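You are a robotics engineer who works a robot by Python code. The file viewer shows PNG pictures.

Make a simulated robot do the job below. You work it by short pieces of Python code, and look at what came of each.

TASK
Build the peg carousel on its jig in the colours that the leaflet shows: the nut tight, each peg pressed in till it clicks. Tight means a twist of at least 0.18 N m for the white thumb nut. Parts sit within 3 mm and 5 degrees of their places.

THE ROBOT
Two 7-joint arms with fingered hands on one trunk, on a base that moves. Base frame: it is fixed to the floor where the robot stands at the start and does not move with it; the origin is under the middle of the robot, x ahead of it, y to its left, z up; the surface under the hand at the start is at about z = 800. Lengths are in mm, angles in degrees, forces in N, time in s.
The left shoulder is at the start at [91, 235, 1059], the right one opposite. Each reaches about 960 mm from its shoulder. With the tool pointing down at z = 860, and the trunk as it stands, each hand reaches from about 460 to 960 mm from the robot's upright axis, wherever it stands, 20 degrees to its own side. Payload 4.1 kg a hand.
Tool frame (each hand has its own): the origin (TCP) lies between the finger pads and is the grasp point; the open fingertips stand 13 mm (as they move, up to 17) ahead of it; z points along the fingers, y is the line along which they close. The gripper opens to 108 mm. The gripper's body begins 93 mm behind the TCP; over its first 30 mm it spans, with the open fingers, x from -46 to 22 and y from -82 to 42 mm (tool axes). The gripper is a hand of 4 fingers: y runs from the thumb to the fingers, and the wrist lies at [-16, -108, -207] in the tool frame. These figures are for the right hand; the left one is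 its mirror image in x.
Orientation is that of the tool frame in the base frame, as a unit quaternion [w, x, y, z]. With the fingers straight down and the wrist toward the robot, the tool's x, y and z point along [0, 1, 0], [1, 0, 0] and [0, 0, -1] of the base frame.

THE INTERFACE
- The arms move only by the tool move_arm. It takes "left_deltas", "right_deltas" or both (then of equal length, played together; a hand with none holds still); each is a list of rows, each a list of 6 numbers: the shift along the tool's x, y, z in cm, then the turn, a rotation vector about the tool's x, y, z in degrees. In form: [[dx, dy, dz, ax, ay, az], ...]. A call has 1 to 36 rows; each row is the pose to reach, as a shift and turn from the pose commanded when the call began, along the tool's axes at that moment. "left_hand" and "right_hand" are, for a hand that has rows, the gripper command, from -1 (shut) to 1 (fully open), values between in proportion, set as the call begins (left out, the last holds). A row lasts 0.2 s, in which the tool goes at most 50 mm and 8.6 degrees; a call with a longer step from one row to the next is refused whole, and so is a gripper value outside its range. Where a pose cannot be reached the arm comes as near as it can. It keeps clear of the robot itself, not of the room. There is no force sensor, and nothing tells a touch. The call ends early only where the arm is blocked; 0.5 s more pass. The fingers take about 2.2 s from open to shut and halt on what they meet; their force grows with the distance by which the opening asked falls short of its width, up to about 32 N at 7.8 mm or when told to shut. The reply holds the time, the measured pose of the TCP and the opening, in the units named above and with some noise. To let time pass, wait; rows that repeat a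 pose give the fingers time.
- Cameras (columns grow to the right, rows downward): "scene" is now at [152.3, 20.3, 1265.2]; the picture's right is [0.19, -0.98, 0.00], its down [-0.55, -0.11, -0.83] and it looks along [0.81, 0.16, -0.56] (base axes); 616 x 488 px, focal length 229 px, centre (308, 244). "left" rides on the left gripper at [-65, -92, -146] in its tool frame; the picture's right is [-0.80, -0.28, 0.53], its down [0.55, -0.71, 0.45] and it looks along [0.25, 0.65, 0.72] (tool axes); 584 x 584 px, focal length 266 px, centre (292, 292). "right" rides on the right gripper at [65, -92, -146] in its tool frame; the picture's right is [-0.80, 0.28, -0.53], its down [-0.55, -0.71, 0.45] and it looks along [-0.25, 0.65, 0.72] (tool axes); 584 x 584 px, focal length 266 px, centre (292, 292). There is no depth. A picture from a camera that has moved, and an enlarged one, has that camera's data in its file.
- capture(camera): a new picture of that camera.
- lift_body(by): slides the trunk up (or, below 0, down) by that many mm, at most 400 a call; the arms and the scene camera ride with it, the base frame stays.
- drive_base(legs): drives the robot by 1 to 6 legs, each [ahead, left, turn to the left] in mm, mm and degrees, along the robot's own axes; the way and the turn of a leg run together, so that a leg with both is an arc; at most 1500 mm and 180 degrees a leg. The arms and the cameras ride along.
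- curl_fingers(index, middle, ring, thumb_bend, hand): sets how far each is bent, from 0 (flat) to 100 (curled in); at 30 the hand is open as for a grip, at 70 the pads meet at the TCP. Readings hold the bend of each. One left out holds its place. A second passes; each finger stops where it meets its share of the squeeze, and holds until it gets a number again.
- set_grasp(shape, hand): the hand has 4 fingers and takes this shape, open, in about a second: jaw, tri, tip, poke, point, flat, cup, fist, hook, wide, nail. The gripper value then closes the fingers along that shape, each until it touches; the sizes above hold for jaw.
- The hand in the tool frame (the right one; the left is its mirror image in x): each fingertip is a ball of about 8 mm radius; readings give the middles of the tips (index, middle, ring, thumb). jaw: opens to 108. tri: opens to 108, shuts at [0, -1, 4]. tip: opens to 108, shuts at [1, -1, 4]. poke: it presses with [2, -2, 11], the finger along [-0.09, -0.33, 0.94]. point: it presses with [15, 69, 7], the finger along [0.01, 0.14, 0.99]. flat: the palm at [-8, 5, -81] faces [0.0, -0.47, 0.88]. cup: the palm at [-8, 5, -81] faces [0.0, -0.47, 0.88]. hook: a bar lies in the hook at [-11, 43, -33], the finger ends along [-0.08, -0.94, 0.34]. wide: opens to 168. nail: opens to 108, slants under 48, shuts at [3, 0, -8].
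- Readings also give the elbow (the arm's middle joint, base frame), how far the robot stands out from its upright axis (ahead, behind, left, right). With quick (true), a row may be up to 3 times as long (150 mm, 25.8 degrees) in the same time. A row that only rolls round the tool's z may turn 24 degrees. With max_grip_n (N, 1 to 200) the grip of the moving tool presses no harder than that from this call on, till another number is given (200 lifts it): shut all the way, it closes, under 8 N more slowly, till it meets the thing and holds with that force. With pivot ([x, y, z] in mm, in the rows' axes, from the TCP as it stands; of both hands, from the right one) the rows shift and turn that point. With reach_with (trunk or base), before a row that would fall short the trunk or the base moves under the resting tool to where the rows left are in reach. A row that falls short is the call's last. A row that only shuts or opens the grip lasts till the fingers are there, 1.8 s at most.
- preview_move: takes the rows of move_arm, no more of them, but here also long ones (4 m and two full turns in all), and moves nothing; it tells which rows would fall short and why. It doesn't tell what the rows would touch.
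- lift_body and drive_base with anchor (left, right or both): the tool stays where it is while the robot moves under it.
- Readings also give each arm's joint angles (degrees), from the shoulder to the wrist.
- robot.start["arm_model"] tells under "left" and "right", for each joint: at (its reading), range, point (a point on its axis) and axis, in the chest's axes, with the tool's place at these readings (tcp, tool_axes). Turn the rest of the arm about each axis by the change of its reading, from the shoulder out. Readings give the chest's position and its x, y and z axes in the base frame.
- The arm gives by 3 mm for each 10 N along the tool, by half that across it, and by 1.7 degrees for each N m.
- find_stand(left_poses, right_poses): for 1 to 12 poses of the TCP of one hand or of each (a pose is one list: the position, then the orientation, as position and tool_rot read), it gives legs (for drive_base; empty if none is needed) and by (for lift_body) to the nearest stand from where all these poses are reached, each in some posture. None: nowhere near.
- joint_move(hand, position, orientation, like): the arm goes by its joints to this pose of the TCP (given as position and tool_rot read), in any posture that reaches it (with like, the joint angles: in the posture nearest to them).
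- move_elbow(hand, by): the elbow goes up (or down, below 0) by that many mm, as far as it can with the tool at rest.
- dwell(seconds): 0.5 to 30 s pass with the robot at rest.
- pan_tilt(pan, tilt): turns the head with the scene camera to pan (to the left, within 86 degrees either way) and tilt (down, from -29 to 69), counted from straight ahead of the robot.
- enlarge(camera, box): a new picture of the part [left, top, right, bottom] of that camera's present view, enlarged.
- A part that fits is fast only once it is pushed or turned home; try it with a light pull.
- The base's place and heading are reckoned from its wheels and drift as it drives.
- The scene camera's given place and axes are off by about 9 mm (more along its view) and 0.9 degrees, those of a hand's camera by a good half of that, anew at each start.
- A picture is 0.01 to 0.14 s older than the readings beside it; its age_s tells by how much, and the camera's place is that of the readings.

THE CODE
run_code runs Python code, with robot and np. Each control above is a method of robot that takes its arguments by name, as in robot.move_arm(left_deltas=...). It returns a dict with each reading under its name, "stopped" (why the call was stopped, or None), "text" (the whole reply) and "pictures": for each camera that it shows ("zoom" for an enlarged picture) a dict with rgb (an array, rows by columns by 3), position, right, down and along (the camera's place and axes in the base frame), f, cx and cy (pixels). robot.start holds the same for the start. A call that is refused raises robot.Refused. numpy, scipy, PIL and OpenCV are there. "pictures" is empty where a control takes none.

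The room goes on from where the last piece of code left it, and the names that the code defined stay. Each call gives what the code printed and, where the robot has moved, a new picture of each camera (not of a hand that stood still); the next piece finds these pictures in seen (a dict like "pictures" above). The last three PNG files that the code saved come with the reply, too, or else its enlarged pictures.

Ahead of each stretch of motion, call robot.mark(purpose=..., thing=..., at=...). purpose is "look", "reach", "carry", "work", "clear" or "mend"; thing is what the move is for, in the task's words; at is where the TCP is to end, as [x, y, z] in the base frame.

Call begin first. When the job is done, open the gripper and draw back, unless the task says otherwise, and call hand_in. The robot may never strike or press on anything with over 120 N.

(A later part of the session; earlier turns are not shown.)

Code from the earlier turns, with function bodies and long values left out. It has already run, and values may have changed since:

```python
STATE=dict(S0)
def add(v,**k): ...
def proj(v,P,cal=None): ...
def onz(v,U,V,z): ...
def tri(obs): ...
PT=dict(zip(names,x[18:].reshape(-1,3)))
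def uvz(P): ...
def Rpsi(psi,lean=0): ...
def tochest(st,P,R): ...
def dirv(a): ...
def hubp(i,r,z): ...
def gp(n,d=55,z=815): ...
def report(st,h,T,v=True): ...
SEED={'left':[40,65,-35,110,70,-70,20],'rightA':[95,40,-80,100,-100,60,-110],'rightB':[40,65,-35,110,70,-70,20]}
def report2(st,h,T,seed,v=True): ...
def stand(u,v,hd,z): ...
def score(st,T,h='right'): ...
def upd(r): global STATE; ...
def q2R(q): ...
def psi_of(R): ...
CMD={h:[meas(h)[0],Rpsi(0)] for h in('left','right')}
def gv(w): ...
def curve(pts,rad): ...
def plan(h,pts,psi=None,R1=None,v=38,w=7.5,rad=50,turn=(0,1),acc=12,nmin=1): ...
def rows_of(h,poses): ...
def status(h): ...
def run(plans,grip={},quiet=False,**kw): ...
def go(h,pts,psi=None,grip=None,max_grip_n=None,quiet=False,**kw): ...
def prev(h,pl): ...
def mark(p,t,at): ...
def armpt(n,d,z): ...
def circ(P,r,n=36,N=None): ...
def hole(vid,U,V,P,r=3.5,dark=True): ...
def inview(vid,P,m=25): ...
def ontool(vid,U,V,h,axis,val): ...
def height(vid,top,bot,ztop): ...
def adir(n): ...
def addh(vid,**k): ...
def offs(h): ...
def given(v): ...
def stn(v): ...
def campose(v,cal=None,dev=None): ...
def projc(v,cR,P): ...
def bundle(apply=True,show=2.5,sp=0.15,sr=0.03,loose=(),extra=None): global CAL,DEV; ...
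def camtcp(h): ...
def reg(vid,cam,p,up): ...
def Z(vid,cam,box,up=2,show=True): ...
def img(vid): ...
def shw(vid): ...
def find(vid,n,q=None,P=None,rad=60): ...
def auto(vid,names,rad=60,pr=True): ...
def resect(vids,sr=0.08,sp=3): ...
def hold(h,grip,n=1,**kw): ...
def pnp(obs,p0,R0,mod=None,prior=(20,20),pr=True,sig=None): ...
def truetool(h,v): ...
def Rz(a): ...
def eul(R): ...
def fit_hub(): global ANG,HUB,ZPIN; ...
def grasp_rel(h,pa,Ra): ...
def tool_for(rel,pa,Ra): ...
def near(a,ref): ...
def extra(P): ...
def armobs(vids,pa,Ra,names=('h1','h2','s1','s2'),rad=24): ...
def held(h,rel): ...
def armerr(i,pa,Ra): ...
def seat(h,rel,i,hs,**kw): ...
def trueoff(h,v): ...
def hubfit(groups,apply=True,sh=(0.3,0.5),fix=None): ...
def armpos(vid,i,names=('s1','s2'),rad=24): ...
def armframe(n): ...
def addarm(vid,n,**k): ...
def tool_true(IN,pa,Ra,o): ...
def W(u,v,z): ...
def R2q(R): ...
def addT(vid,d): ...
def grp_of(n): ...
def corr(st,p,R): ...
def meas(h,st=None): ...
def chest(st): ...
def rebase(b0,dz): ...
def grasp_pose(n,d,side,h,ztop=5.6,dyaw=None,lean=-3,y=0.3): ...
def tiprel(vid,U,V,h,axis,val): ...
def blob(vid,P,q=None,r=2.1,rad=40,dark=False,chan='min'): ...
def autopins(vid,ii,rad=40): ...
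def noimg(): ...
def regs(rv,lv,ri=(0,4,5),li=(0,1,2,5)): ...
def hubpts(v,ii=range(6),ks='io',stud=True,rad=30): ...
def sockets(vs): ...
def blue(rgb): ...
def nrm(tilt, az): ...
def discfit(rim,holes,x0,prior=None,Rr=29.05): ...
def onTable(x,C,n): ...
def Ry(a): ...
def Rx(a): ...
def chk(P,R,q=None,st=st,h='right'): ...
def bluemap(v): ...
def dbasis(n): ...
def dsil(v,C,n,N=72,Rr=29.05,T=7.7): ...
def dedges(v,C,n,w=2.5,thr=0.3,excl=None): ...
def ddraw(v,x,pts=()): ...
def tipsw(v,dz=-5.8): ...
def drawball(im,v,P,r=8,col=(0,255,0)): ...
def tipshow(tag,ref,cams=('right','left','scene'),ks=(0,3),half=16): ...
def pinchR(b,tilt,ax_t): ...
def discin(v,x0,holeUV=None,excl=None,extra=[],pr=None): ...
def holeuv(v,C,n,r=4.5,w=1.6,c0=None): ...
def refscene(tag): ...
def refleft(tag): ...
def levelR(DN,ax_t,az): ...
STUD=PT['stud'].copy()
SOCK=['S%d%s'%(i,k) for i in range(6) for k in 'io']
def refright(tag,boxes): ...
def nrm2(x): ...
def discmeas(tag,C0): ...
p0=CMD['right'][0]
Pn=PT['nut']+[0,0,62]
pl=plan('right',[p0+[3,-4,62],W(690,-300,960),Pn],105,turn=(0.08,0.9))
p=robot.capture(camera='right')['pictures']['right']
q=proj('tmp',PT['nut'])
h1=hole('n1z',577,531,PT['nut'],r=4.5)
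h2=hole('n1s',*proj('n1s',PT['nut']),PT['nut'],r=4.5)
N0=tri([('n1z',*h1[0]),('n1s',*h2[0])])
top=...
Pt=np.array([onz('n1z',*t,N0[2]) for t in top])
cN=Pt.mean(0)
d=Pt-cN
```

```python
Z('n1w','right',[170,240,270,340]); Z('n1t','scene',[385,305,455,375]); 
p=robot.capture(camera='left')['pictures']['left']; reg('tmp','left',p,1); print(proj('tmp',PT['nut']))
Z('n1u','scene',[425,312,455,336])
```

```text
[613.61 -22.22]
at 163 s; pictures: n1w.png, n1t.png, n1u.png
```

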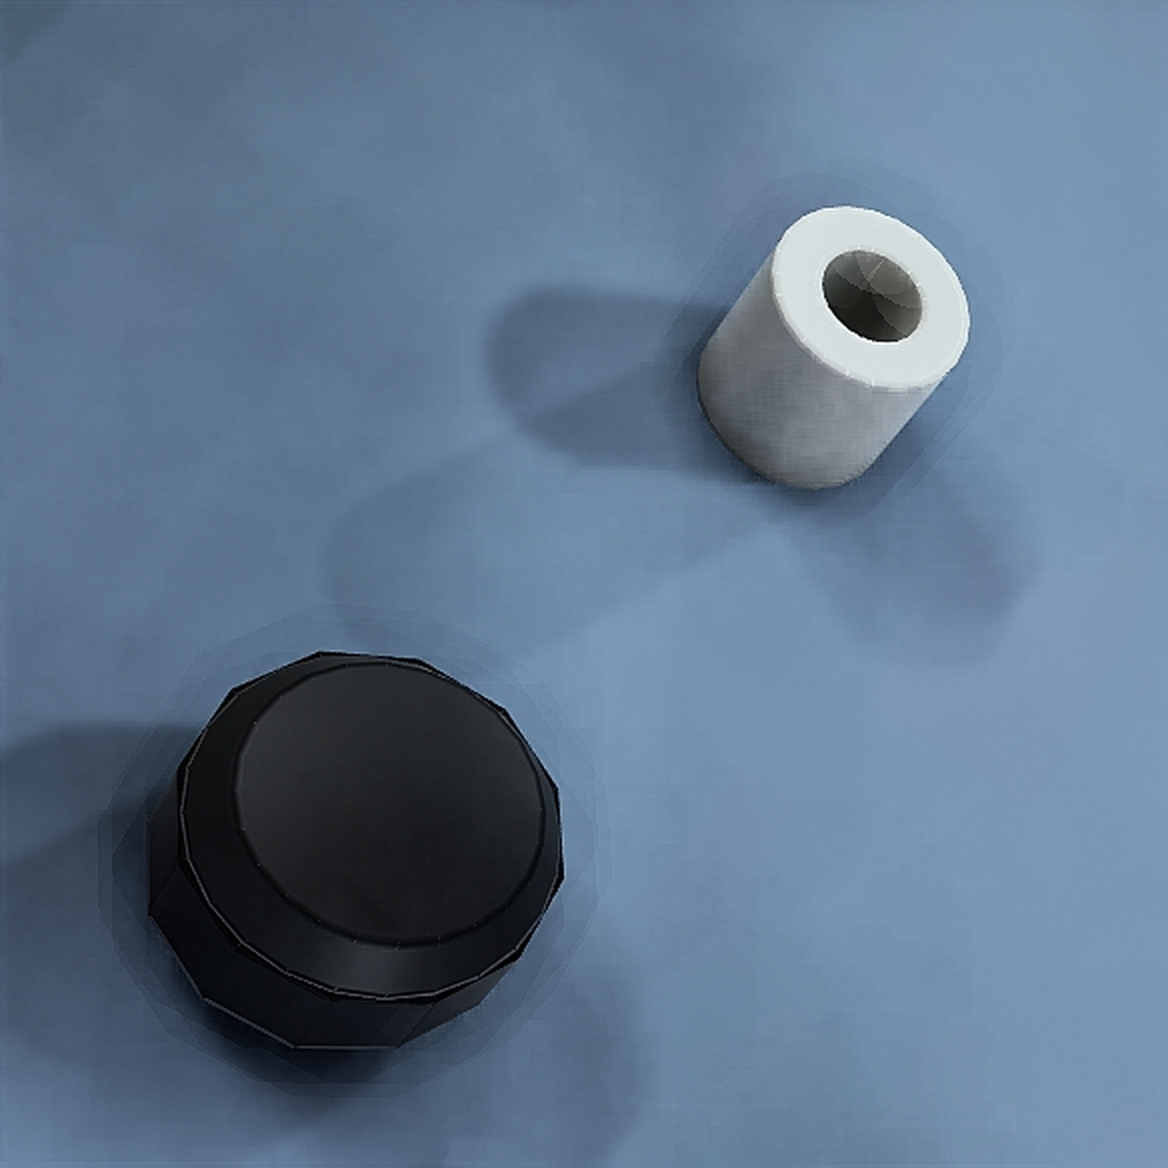

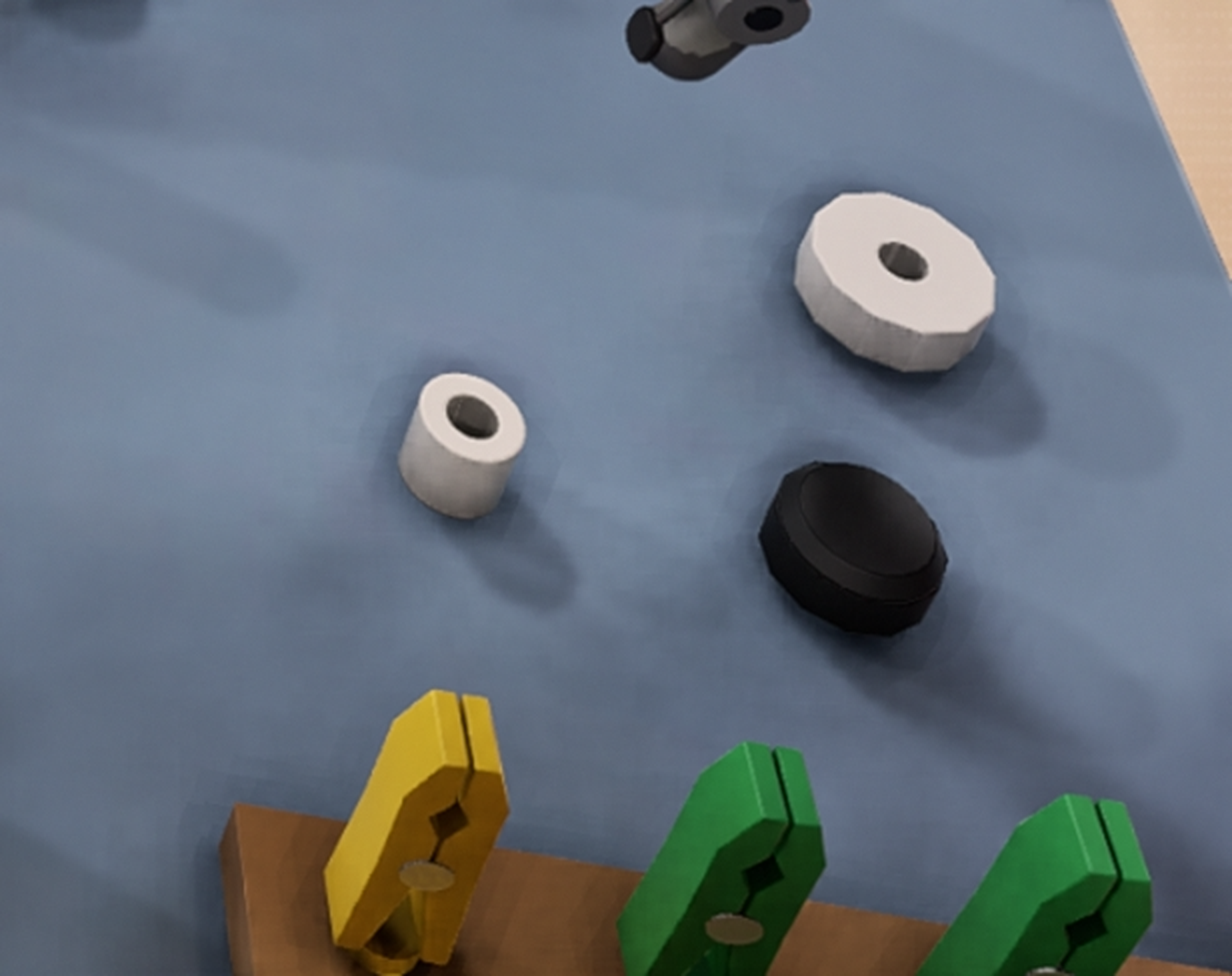

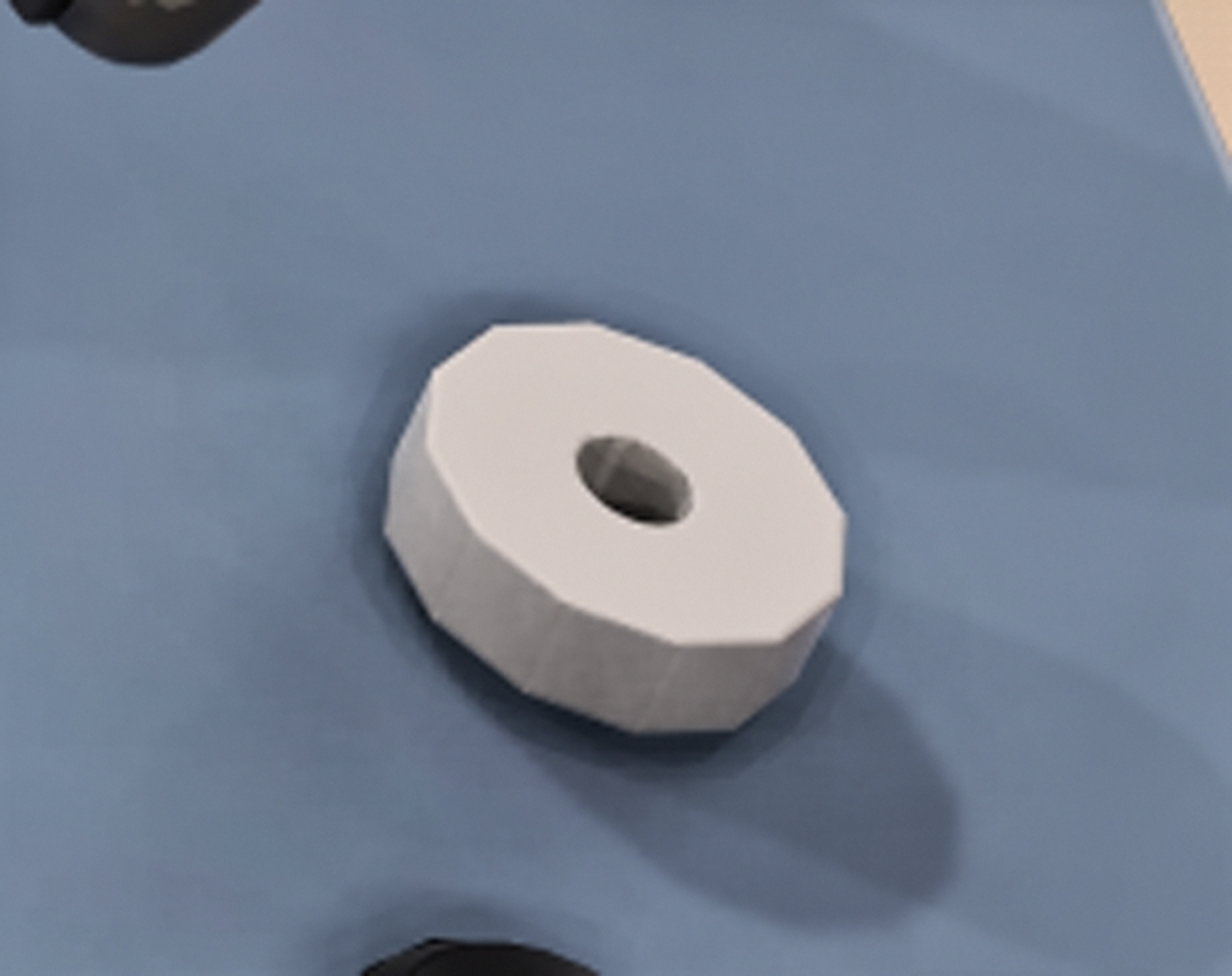

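```python
w=tri([('n1w',872,296),('n1t',472,416)]); print('spacer top',w)
rr=np.mean([np.linalg.norm(onz('n1w',*t,w[2])-w) for t in [(969,318),(845,206),(775,265),(895,388)]]); print(rr)
for v,pts in (('n1w',[(698,385),(735,455),(815,489)]),('n1t',[(400,460),(425,503),(470,519)])):
    for t in pts:
        zz=np.arange(795,815,0.1); e=[abs(np.linalg.norm((onz(v,*t,z)-w)[:2])-rr) for z in zz]; print(v,zz[np.argmin(e)].round(1),end='; ')
print(); print('tray corner top',tri([('p1a',1113,527),('n1t',237,805)]),'foot',tri([('p1a',1096,572),('n1t',219,848)]))
```

```text
spacer top [ 705.59 -127.26  824.5 ]
8.917498697476404
n1w 806.2; n1w 806.4; n1w 806.3; n1t 807.8; n1t 807.2; n1t 806.9; 
tray corner top [617.74 -98.57 820.21] foot [617.37 -98.1  807.19]
at 163 s; pictures: none, as the robot has not moved
```

```python
Rn=Rpsi(114.5); offn=np.array([-0.42,0.44,-1.3])
Pn=np.r_[cN[:2],815.2]-Rn@[-1.0,0.1,0]-offn
mark('reach','white thumb nut',Pn)
go('right',[Pn],114.5,grip=gv(46),v=18,acc=6,nmin=7,turn=(0,0.7))
print(STATE['right_fingertips'])
Z('n2z','right',[235,280,365,410]); Z('n2s','scene',[415,298,475,346])
h2z=hole('n2z',*proj('n2z',cN),cN,r=4.35); print(h2z,proj('n2z',cN)); print('nut in tool',ontool('n2z',*h2z[0],'right',2,(meas('right')[0][2]-822.74)))
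```

```text
right t 164.7 at [ 775.2 -201.5  816. ] off [ 0.77 -1.14 -0.5 ] rot off [-0.    0.   -0.26] w 46.2 q [ 66.  66. -70. 100. 120. -62. -64.] stop None
[[9.9, 31.0, 4.9], [-9.2, 31.1, 4.7], [-27.1, -8.1, -60.0], [-3.3, -30.4, 2.5]]
(array([572.23, 554.18]), np.float64(4.349287266029132), np.float64(0.00439713759924637)) [553.24 535.78]
nut in tool [-2.47  1.57 -6.74]
at 165 s; pictures: scene, right, n2z.png, n2s.png
```

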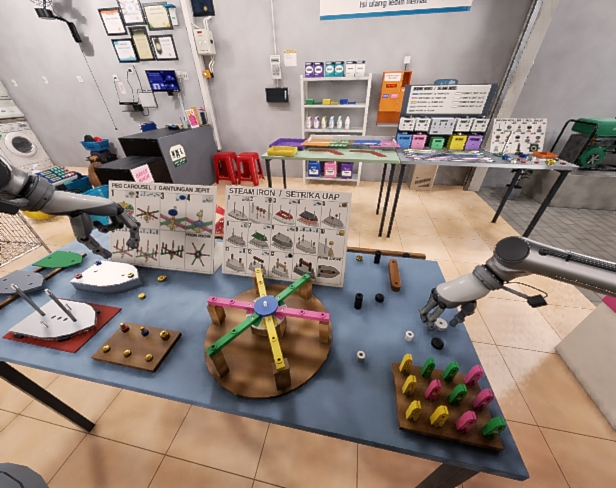

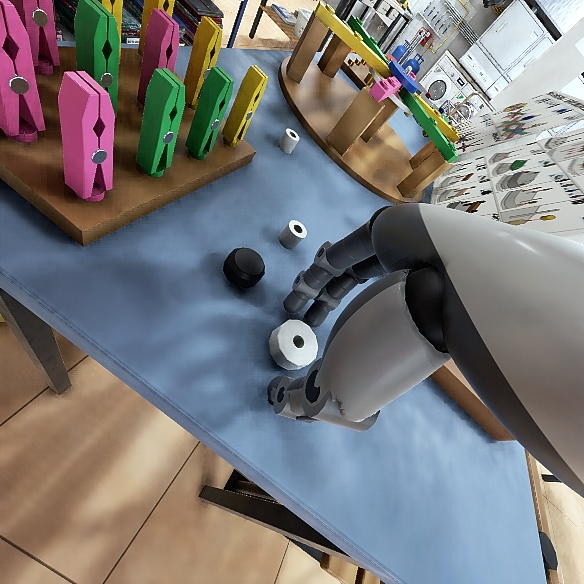

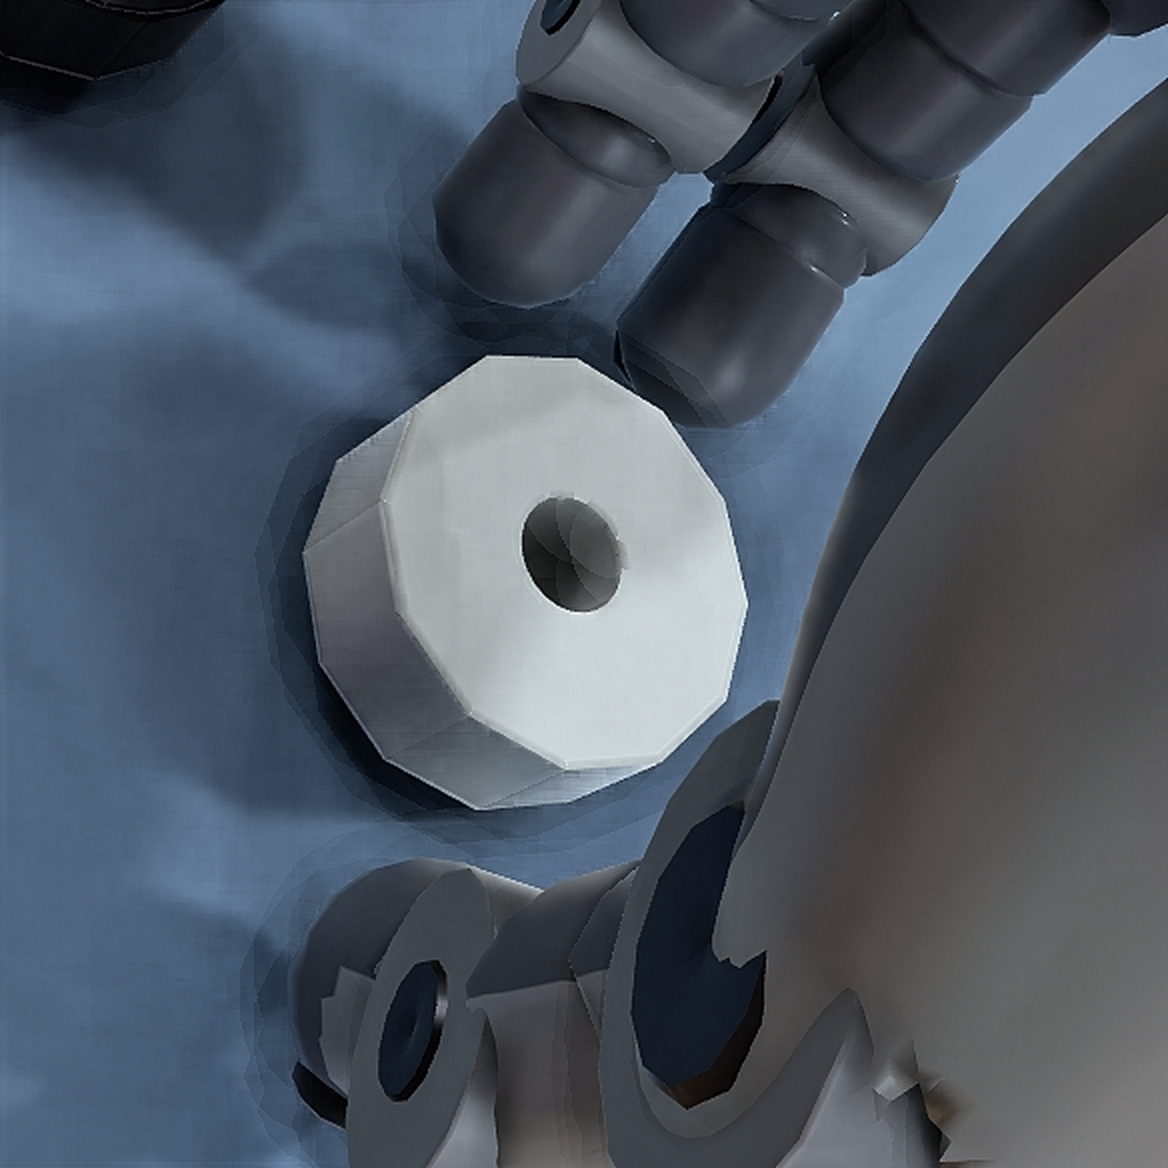

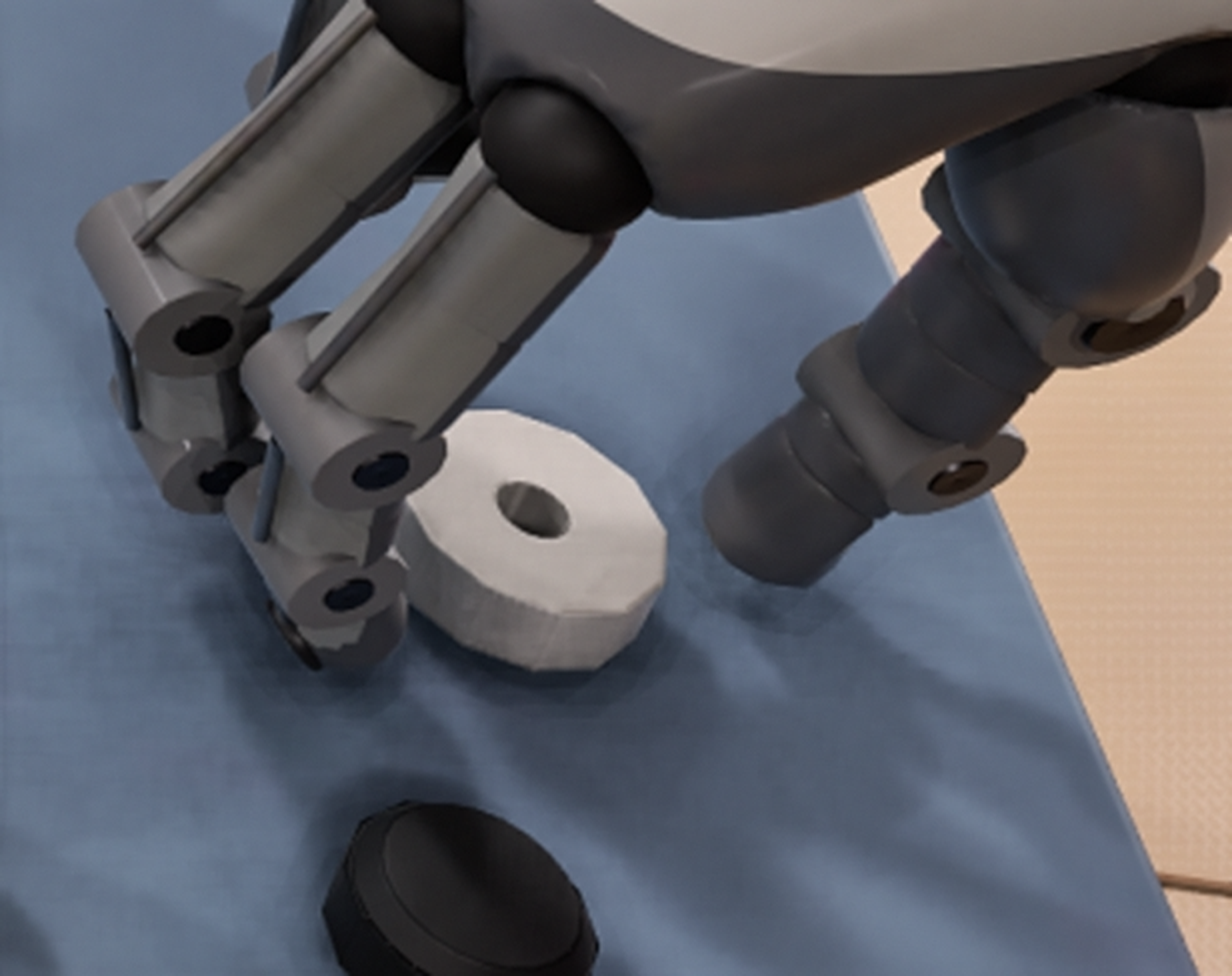

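```python
go('right',[CMD['right'][0]+CMD['right'][1]@[-1.7,1.2,0.9]],114.5,grip=-1,max_grip_n=7,nmin=2)
print(STATE['right_fingertips'])
hold('right',-1,1)
Z('n3z','right',[235,280,365,410]); Z('n3s','scene',[415,298,475,346])
```

```text
right t 165.5 at [ 775.7 -199.4  814.3] off [ 0.22 -0.83 -1.3 ] rot off [-0.    0.   -0.26] w 33.1 q [ 66.  66. -70. 100. 120. -62. -64.] stop None
[[9.8, 22.3, 3.7], [-9.6, 23.8, 4.4], [-27.1, -8.1, -60.0], [-1.4, -23.8, 2.8]]
right t 166.2 at [ 776.  -199.9  814.7] off [ 0.52 -1.33 -0.9 ] rot off [-0.    0.   -0.26] w 25.9 q [ 66.  66. -70. 100. 120. -62. -64.] stop None
[[8.8, 18.4, 4.3], [-10.3, 15.9, 4.4], [-27.1, -8.1, -60.0], [-1.9, -24.5, 3.0]] [62.0, 64.0, 95.0, 58.0]
at 166 s; pictures: scene, right, n3z.png, n3s.png
```

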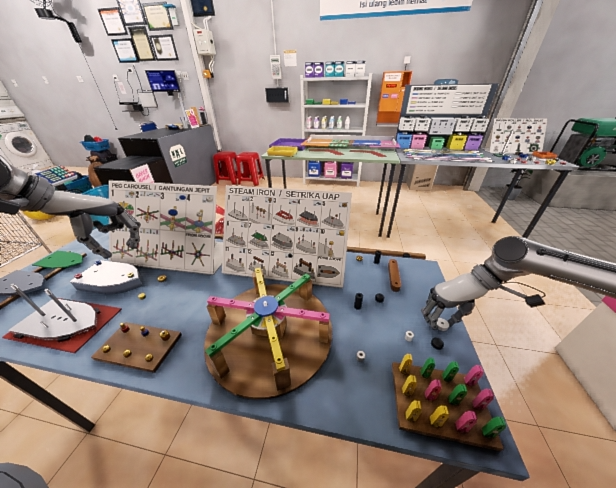

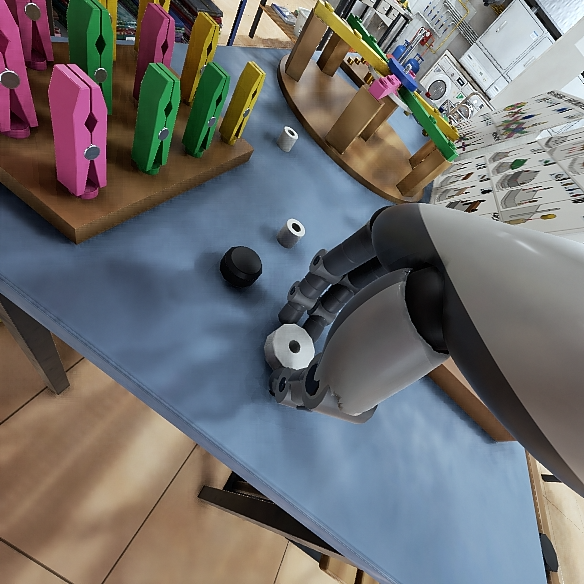

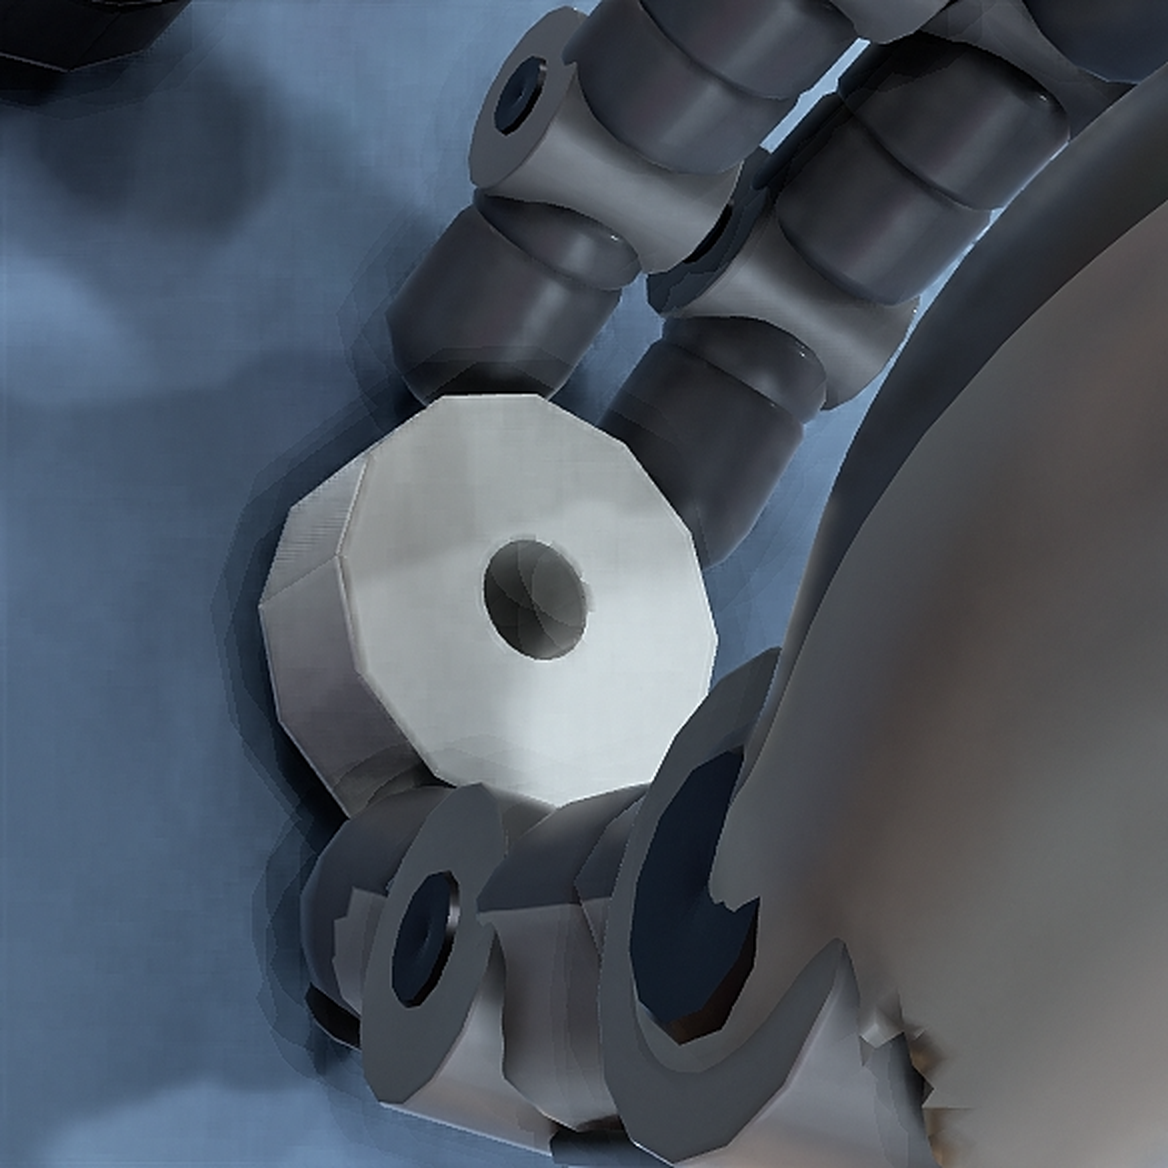

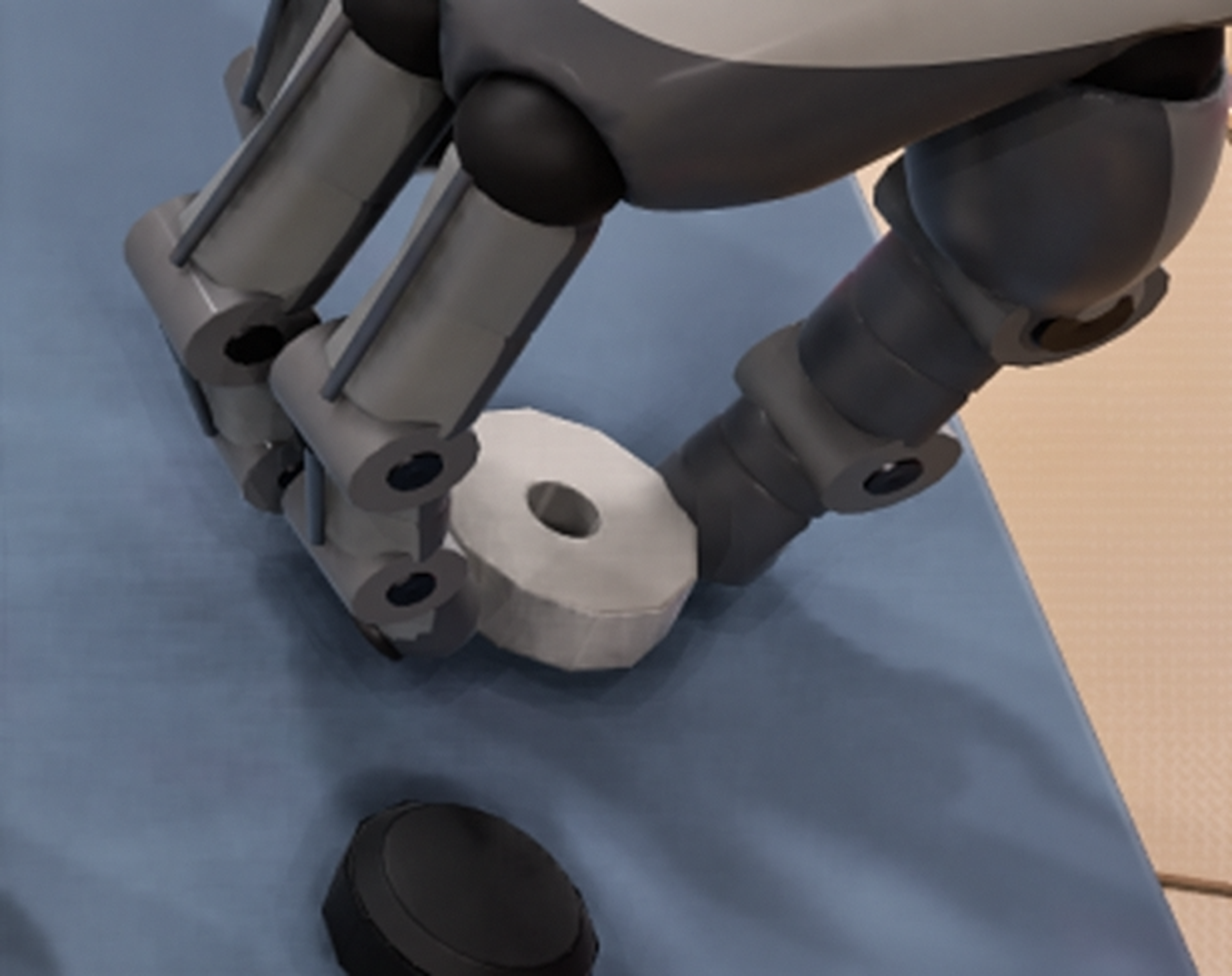

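```python
NMOD={'h':(0,0,0)}
for k in range(12):
    NMOD['t%d'%k]=(15.9*np.cos(np.radians(30*k)),15.9*np.sin(np.radians(30*k)),0); NMOD['b%d'%k]=NMOD['t%d'%k][:2]+(-12.1,)
h3=hole('n3z',535,599,cN,r=4.35)[0]; h3s=hole('n3s',564,509,cN,r=4.35)[0]
def nutobs(v,p,R,tops,bots=()):
    o=[]
    for pre,L in (('t',tops),('b',bots)):
        Q=np.array([proj(v,p+R@np.array(NMOD[pre+str(k)])) for k in range(12)])
        for t in L: o.append((v,pre+str(int(np.linalg.norm(Q-t,axis=1).argmin())),*t))
    return o
p0=onz('n3z',*h3,822.74); R0=Rz(11.2)
ob=nutobs('n3z',p0,R0,[(441,396),(537,394),(624,441),(692,531),(718,639),(432,775),(361,673),(340,556),(365,454)],[(291,505),(259,606),(279,721)])+[('n3z','h',*h3)]
pn,Rnn=pnp(ob,p0,R0,mod=NMOD); p,R=meas('right'); NIN=(R.T@(pn-p),R.T@Rnn[:,2]); print(pn,Rnn[:,2],NIN)
Ph=STUD+[0,0,16+5]-Rpsi(105)@NIN[0]-np.array([0.8,1.5,-3.2])
p0=CMD['right'][0]
pl=plan('right',[p0+[0,0,110],W(690,-250,965),Ph+[10,-40,28],Ph],105,turn=(0.2,0.9),v=36,acc=9,rad=70)
print([uvz(p).round(0).tolist() for p,R in pl[0]])
mark('carry','white thumb nut',Ph)
run({'right':pl}); print(STATE['right_fingertips'])
Z('n4z','right',[235,280,365,410]); Z('n4l','left',[470,75,584,189]); Z('n4s','scene',[228,270,308,334])
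```

```text
res {('n3z', 't5'): (2.2, -0.2), ('n3z', 't4'): (-0.7, -0.7), ('n3z', 't3'): (1.6, 1.7), ('n3z', 't2'): (-0.9, -0.1), ('n3z', 't1'): (-0.0, -0.6), ('n3z', 't9'): (1.6, 0.5), ('n3z', 't8'): (-0.8, 2.1), ('n3z', 't7'): (-2.6, -0.5), ('n3z', 't6'): (4.5, -0.5), ('n3z', 'b6'): (0.2, 2.8), ('n3z', 'b7'): (-0.5, 0.1), ('n3z', 'b8'): (-0.4, -0.6), ('n3z', 'h'): (-0.5, -0.7)} sd [0.05 0.25 0.35 0.33 0.34 0.17]
[ 777.85 -203.67  822.89] [ 0.   -0.02  1.  ] (array([-0.14, -4.2 , -8.19]), array([ 0.01, -0.01, -1.  ]))
[[706.0, -377.0, 820.0], [706.0, -377.0, 833.0], [706.0, -377.0, 854.0], [706.0, -373.0, 884.0], [704.0, -358.0, 916.0], [701.0, -331.0, 938.0], [696.0, -299.0, 950.0], [690.0, -265.0, 957.0], [684.0, -230.0, 962.0], [675.0, -196.0, 964.0], [666.0, -162.0, 964.0], [657.0, -128.0, 963.0], [648.0, -94.0, 963.0], [639.0, -60.0, 962.0], [629.0, -26.0, 961.0], [621.0, 8.0, 958.0], [616.0, 37.0, 951.0], [614.0, 56.0, 942.0], [614.0, 67.0, 935.0], [614.0, 71.0, 933.0]]
right t 170.7 at [579.8 216.1 930.3] off [ 0.04  1.88 -2.26] rot off [-0.31 -0.27  0.06] w 22.6 q [ 96.  25. -82. 106.  89. -44.  11.] stop None
[[9.6, 17.1, 4.0], [-9.3, 17.6, 4.8], [-26.5, -5.0, -70.5], [-0.1, -23.0, 2.9]]
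at 171 s; pictures: scene, right, n4z.png, n4l.png, n4s.png
```

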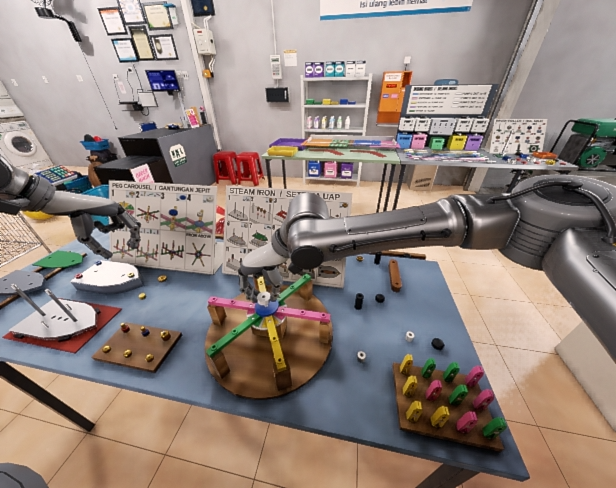

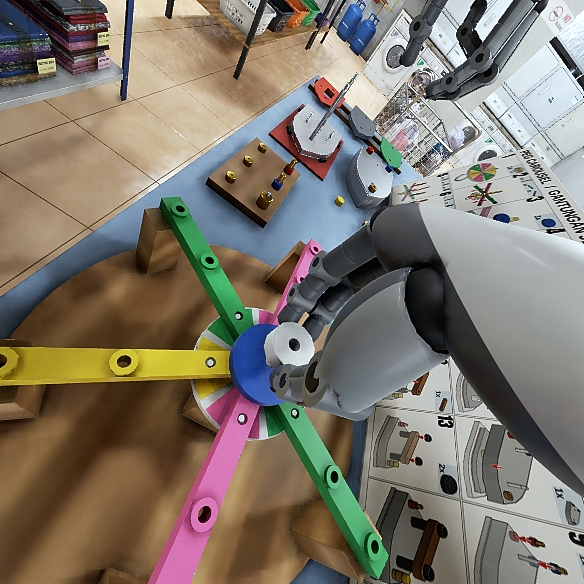

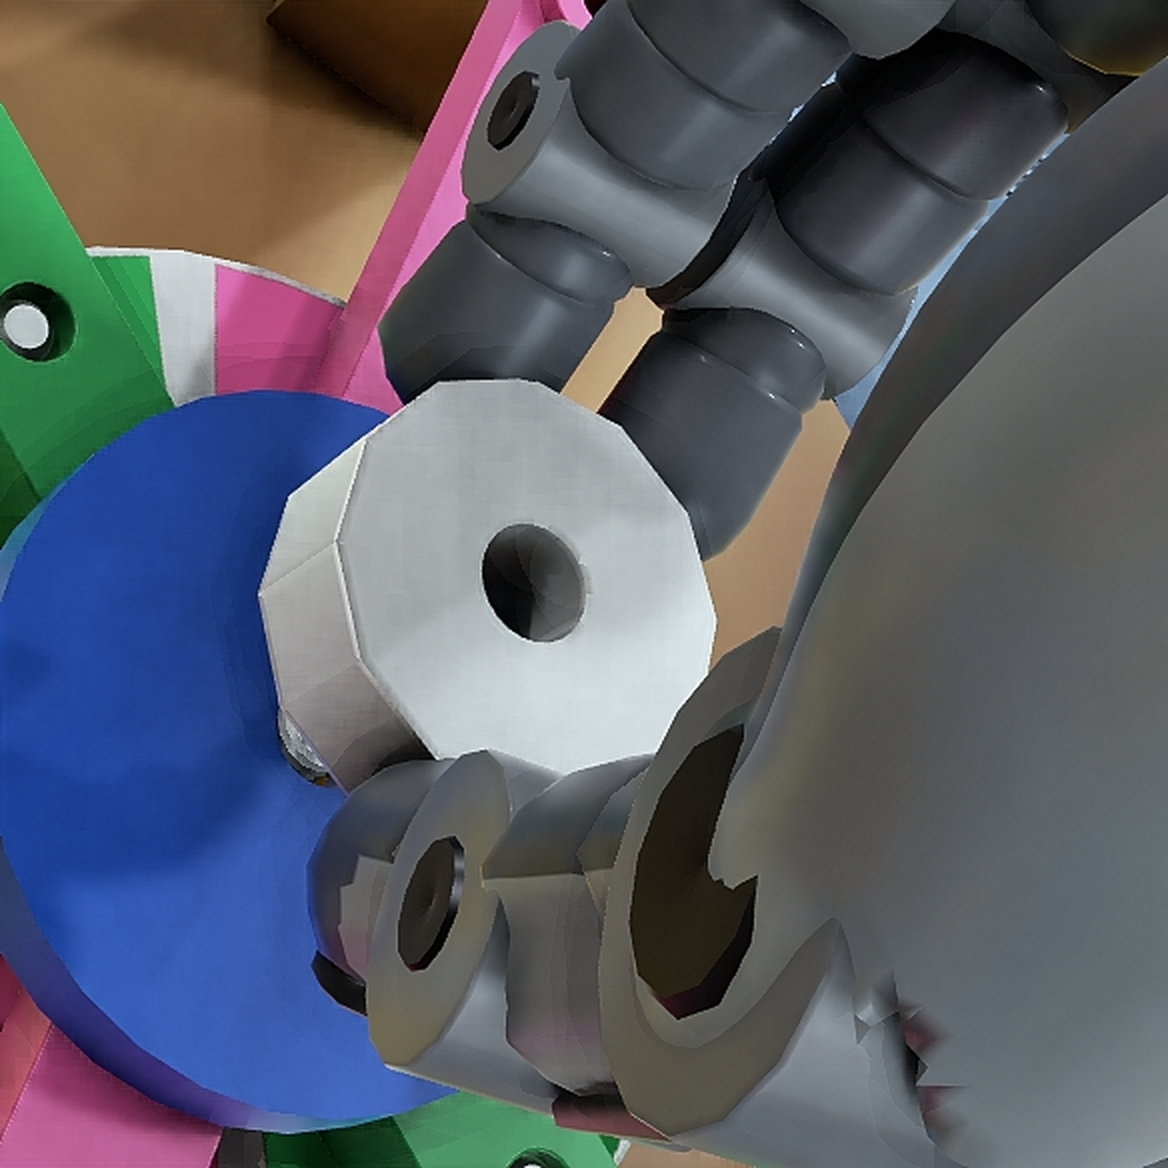

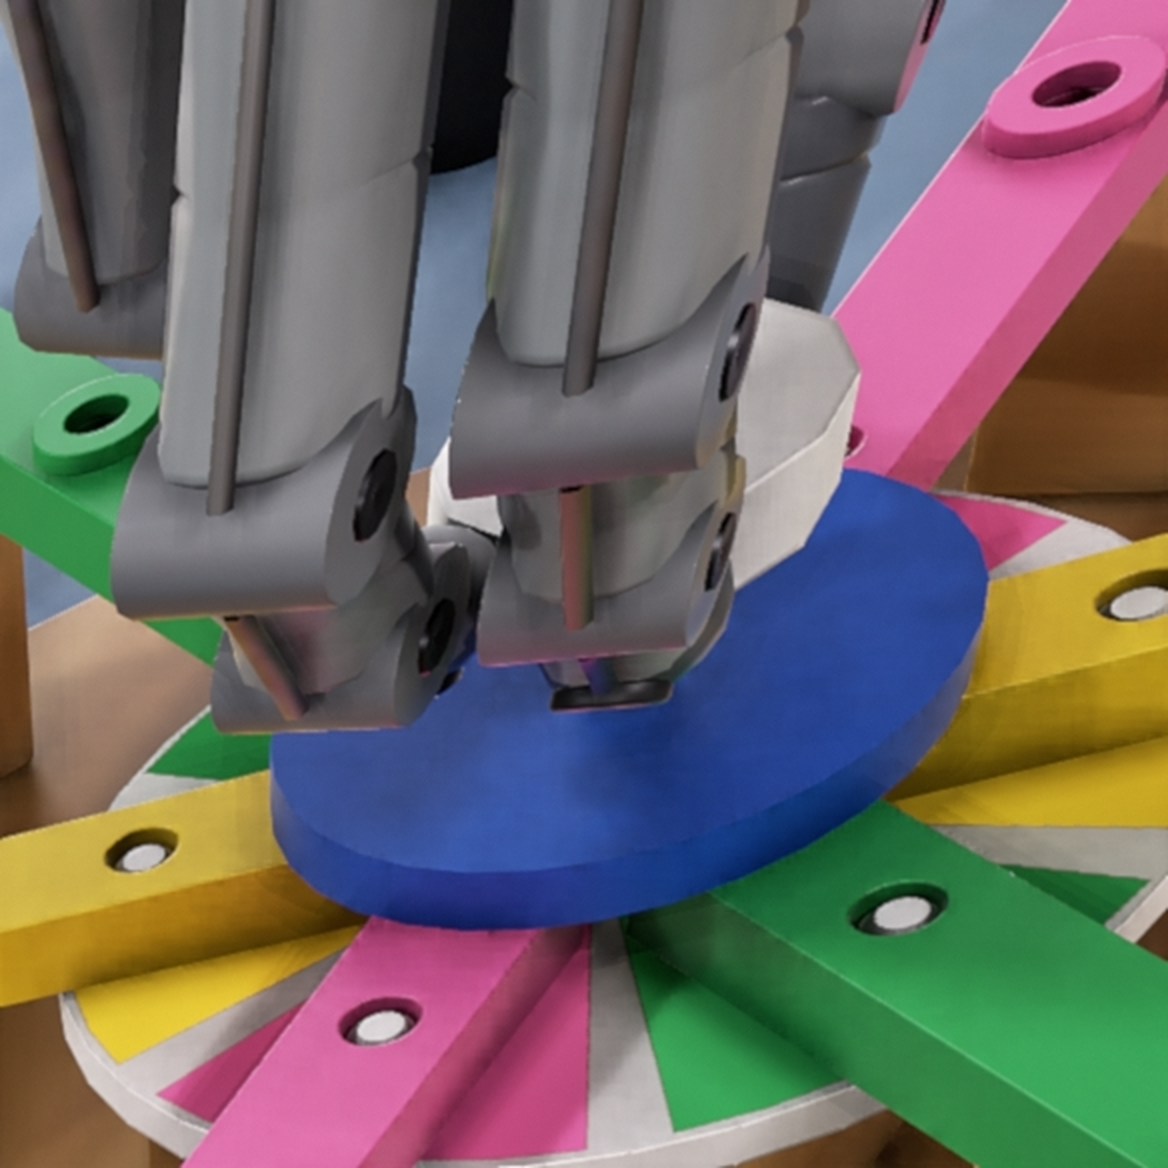

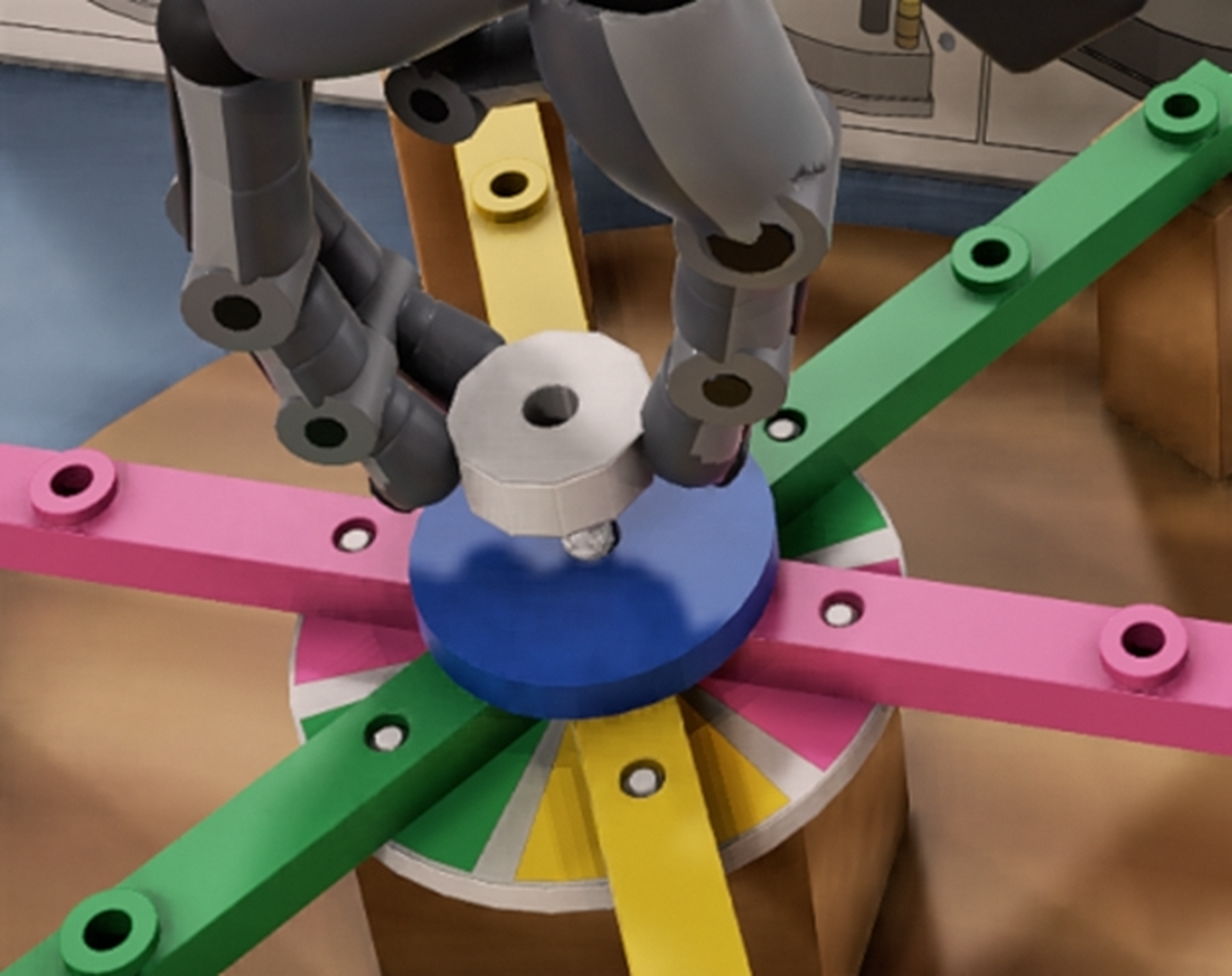

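```python
def hubpts(v,ii=range(6),ks='o',stud=False,rad=30):
    for i in ii:
        for k in ks:
            n='p%d%s'%(i,k)
            if inview(v,PT[n]):
                c,r,e=blob(v,PT[n],rad=rad)
                if e<0.05 and 1.8<r<2.35: add(v,**{n:c})
def refright(tag,boxes=None,pr=True):
    if boxes is None: boxes=[[x0,y0,x0+234,y0+234] for x0,y0 in((0,170),(150,170),(0,350),(175,350),(350,350))]
    vs=[]
    for j,bx in enumerate(boxes):
        v=tag+'_%d'%j; Z(v,'right',bx,show=False); hubpts(v,rad=26); auto(v,SOCK,rad=32,pr=False); vs.append(v)
    resect(vs)
    if pr: print('true off',trueoff('right',vs[0]))
    return vs[0]
refright('n4r')
hubpts('n4s',rad=20); auto('n4s',SOCK,rad=20,pr=False); resect(['n4s'],sr=0.05,sp=2)
refleft('n4lr')
p,R=truetool('right','n4z'); p0=p+R@NIN[0]; R0=Rz(11.2-9.5)
h4=hole('n4z',534,582,p0,r=4.35); h4s=hole('n4s',551,405,p0,r=4.35); print(h4,h4s)
ob=nutobs('n4z',p0,R0,[(439,381),(535,379),(620,425),(688,512),(717,619),(359,659),(338,543),(364,441)],[(289,496),(259,596),(279,710)])+[('n4z','h',*h4[0]),('n4s','h',*h4s[0])]
ob+=nutobs('n4s',p0,R0,[(538,331),(595,332),(638,355),(447,416),(461,459),(502,481),(561,482),(612,461)],[(470,511),(511,535),(569,535)])
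ob+=nutobs('n4l',p0,R0,[(836,320),(860,373)],[(804,547)])
pn,Rnn=pnp(ob,p0,R0,mod=NMOD); print('top-stud',pn-STUD,'axis',Rnn[:,2],'bottom-stud',pn-16*Rnn[:,2]-STUD)
NIN=(R.T@(pn-p),R.T@Rnn[:,2]); print(NIN,'stud now',tri([('d8z',561,545),('d8l',623,485)]) )
```

```text
dev [ 0.39  0.48 -0.49 -0.03  0.02 -0.09] rms px 0.29068685345892437 n 19
true off [ 0.55  2.21 -2.82]
dev [ 0.36  0.12  0.24  0.01  0.01 -0.  ] rms px 0.2633024707883948 n 11
dev [ 0.44  0.15 -1.19  0.08  0.    0.02] rms px 0.2726487212305567 n 9
(array([534.39, 582.53]), np.float64(4.31629462932039), np.float64(0.006670703303958803)) (array([550.68, 406.27]), np.float64(4.306069137514288), np.float64(0.004329697605952254))
res {('n4z', 't5'): (-0.2, 1.3), ('n4z', 't4'): (-3.6, -1.1), ('n4z', 't3'): (1.2, 0.3), ('n4z', 't2'): (-0.1, -0.1), ('n4z', 't1'): (-0.6, -0.8), ('n4z', 't8'): (2.4, 3.0), ('n4z', 't7'): (-1.5, 0.5), ('n4z', 't6'): (2.5, 0.3), ('n4z', 'b6'): (0.4, 0.2), ('n4z', 'b7'): (-0.3, -1.2), ('n4z', 'b8'): (1.9, -2.0), ('n4z', 'h'): (0.0, -0.1), ('n4s', 'h'): (0.2, -0.3), ('n4s', 't1'): (8.9, -0.6), ('n4s', 't0'): (3.3, 0.8), ('n4s', 't11'): (-0.4, -0.5), ('n4s', 't4'): (-0.6, 5.8), ('n4s', 't5'): (0.4, 0.1), ('n4s', 't6'): (-0.7, 1.6), ('n4s', 't7'): (-5.9, 3.3), ('n4s', 't8'): (-4.5, 5.3), ('n4s', 'b5'): (1.8, 0.9), ('n4s', 'b6'): (0.2, 0.5), ('n4s', 'b7'): (-4.7, 3.1), ('n4l', 't8'): (-1.1, -0.4), ('n4l', 't7'): (0.2, -4.7), ('n4l', 'b6'): (-2.5, -1.1)} sd [0.03 0.05 0.07 0.3  0.26 0.17]
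top-stud [-0.98  1.84 21.19] axis [-0.01 -0.01  1.  ] bottom-stud [-0.82  2.02  5.19]
(array([ 0.25, -2.98, -7.98]), array([ 0.01, -0.02, -1.  ])) stud now [583.96 208.6  915.59]
at 171 s; pictures: 387_zoom.png, 388_zoom.png, 389_zoom.png
```

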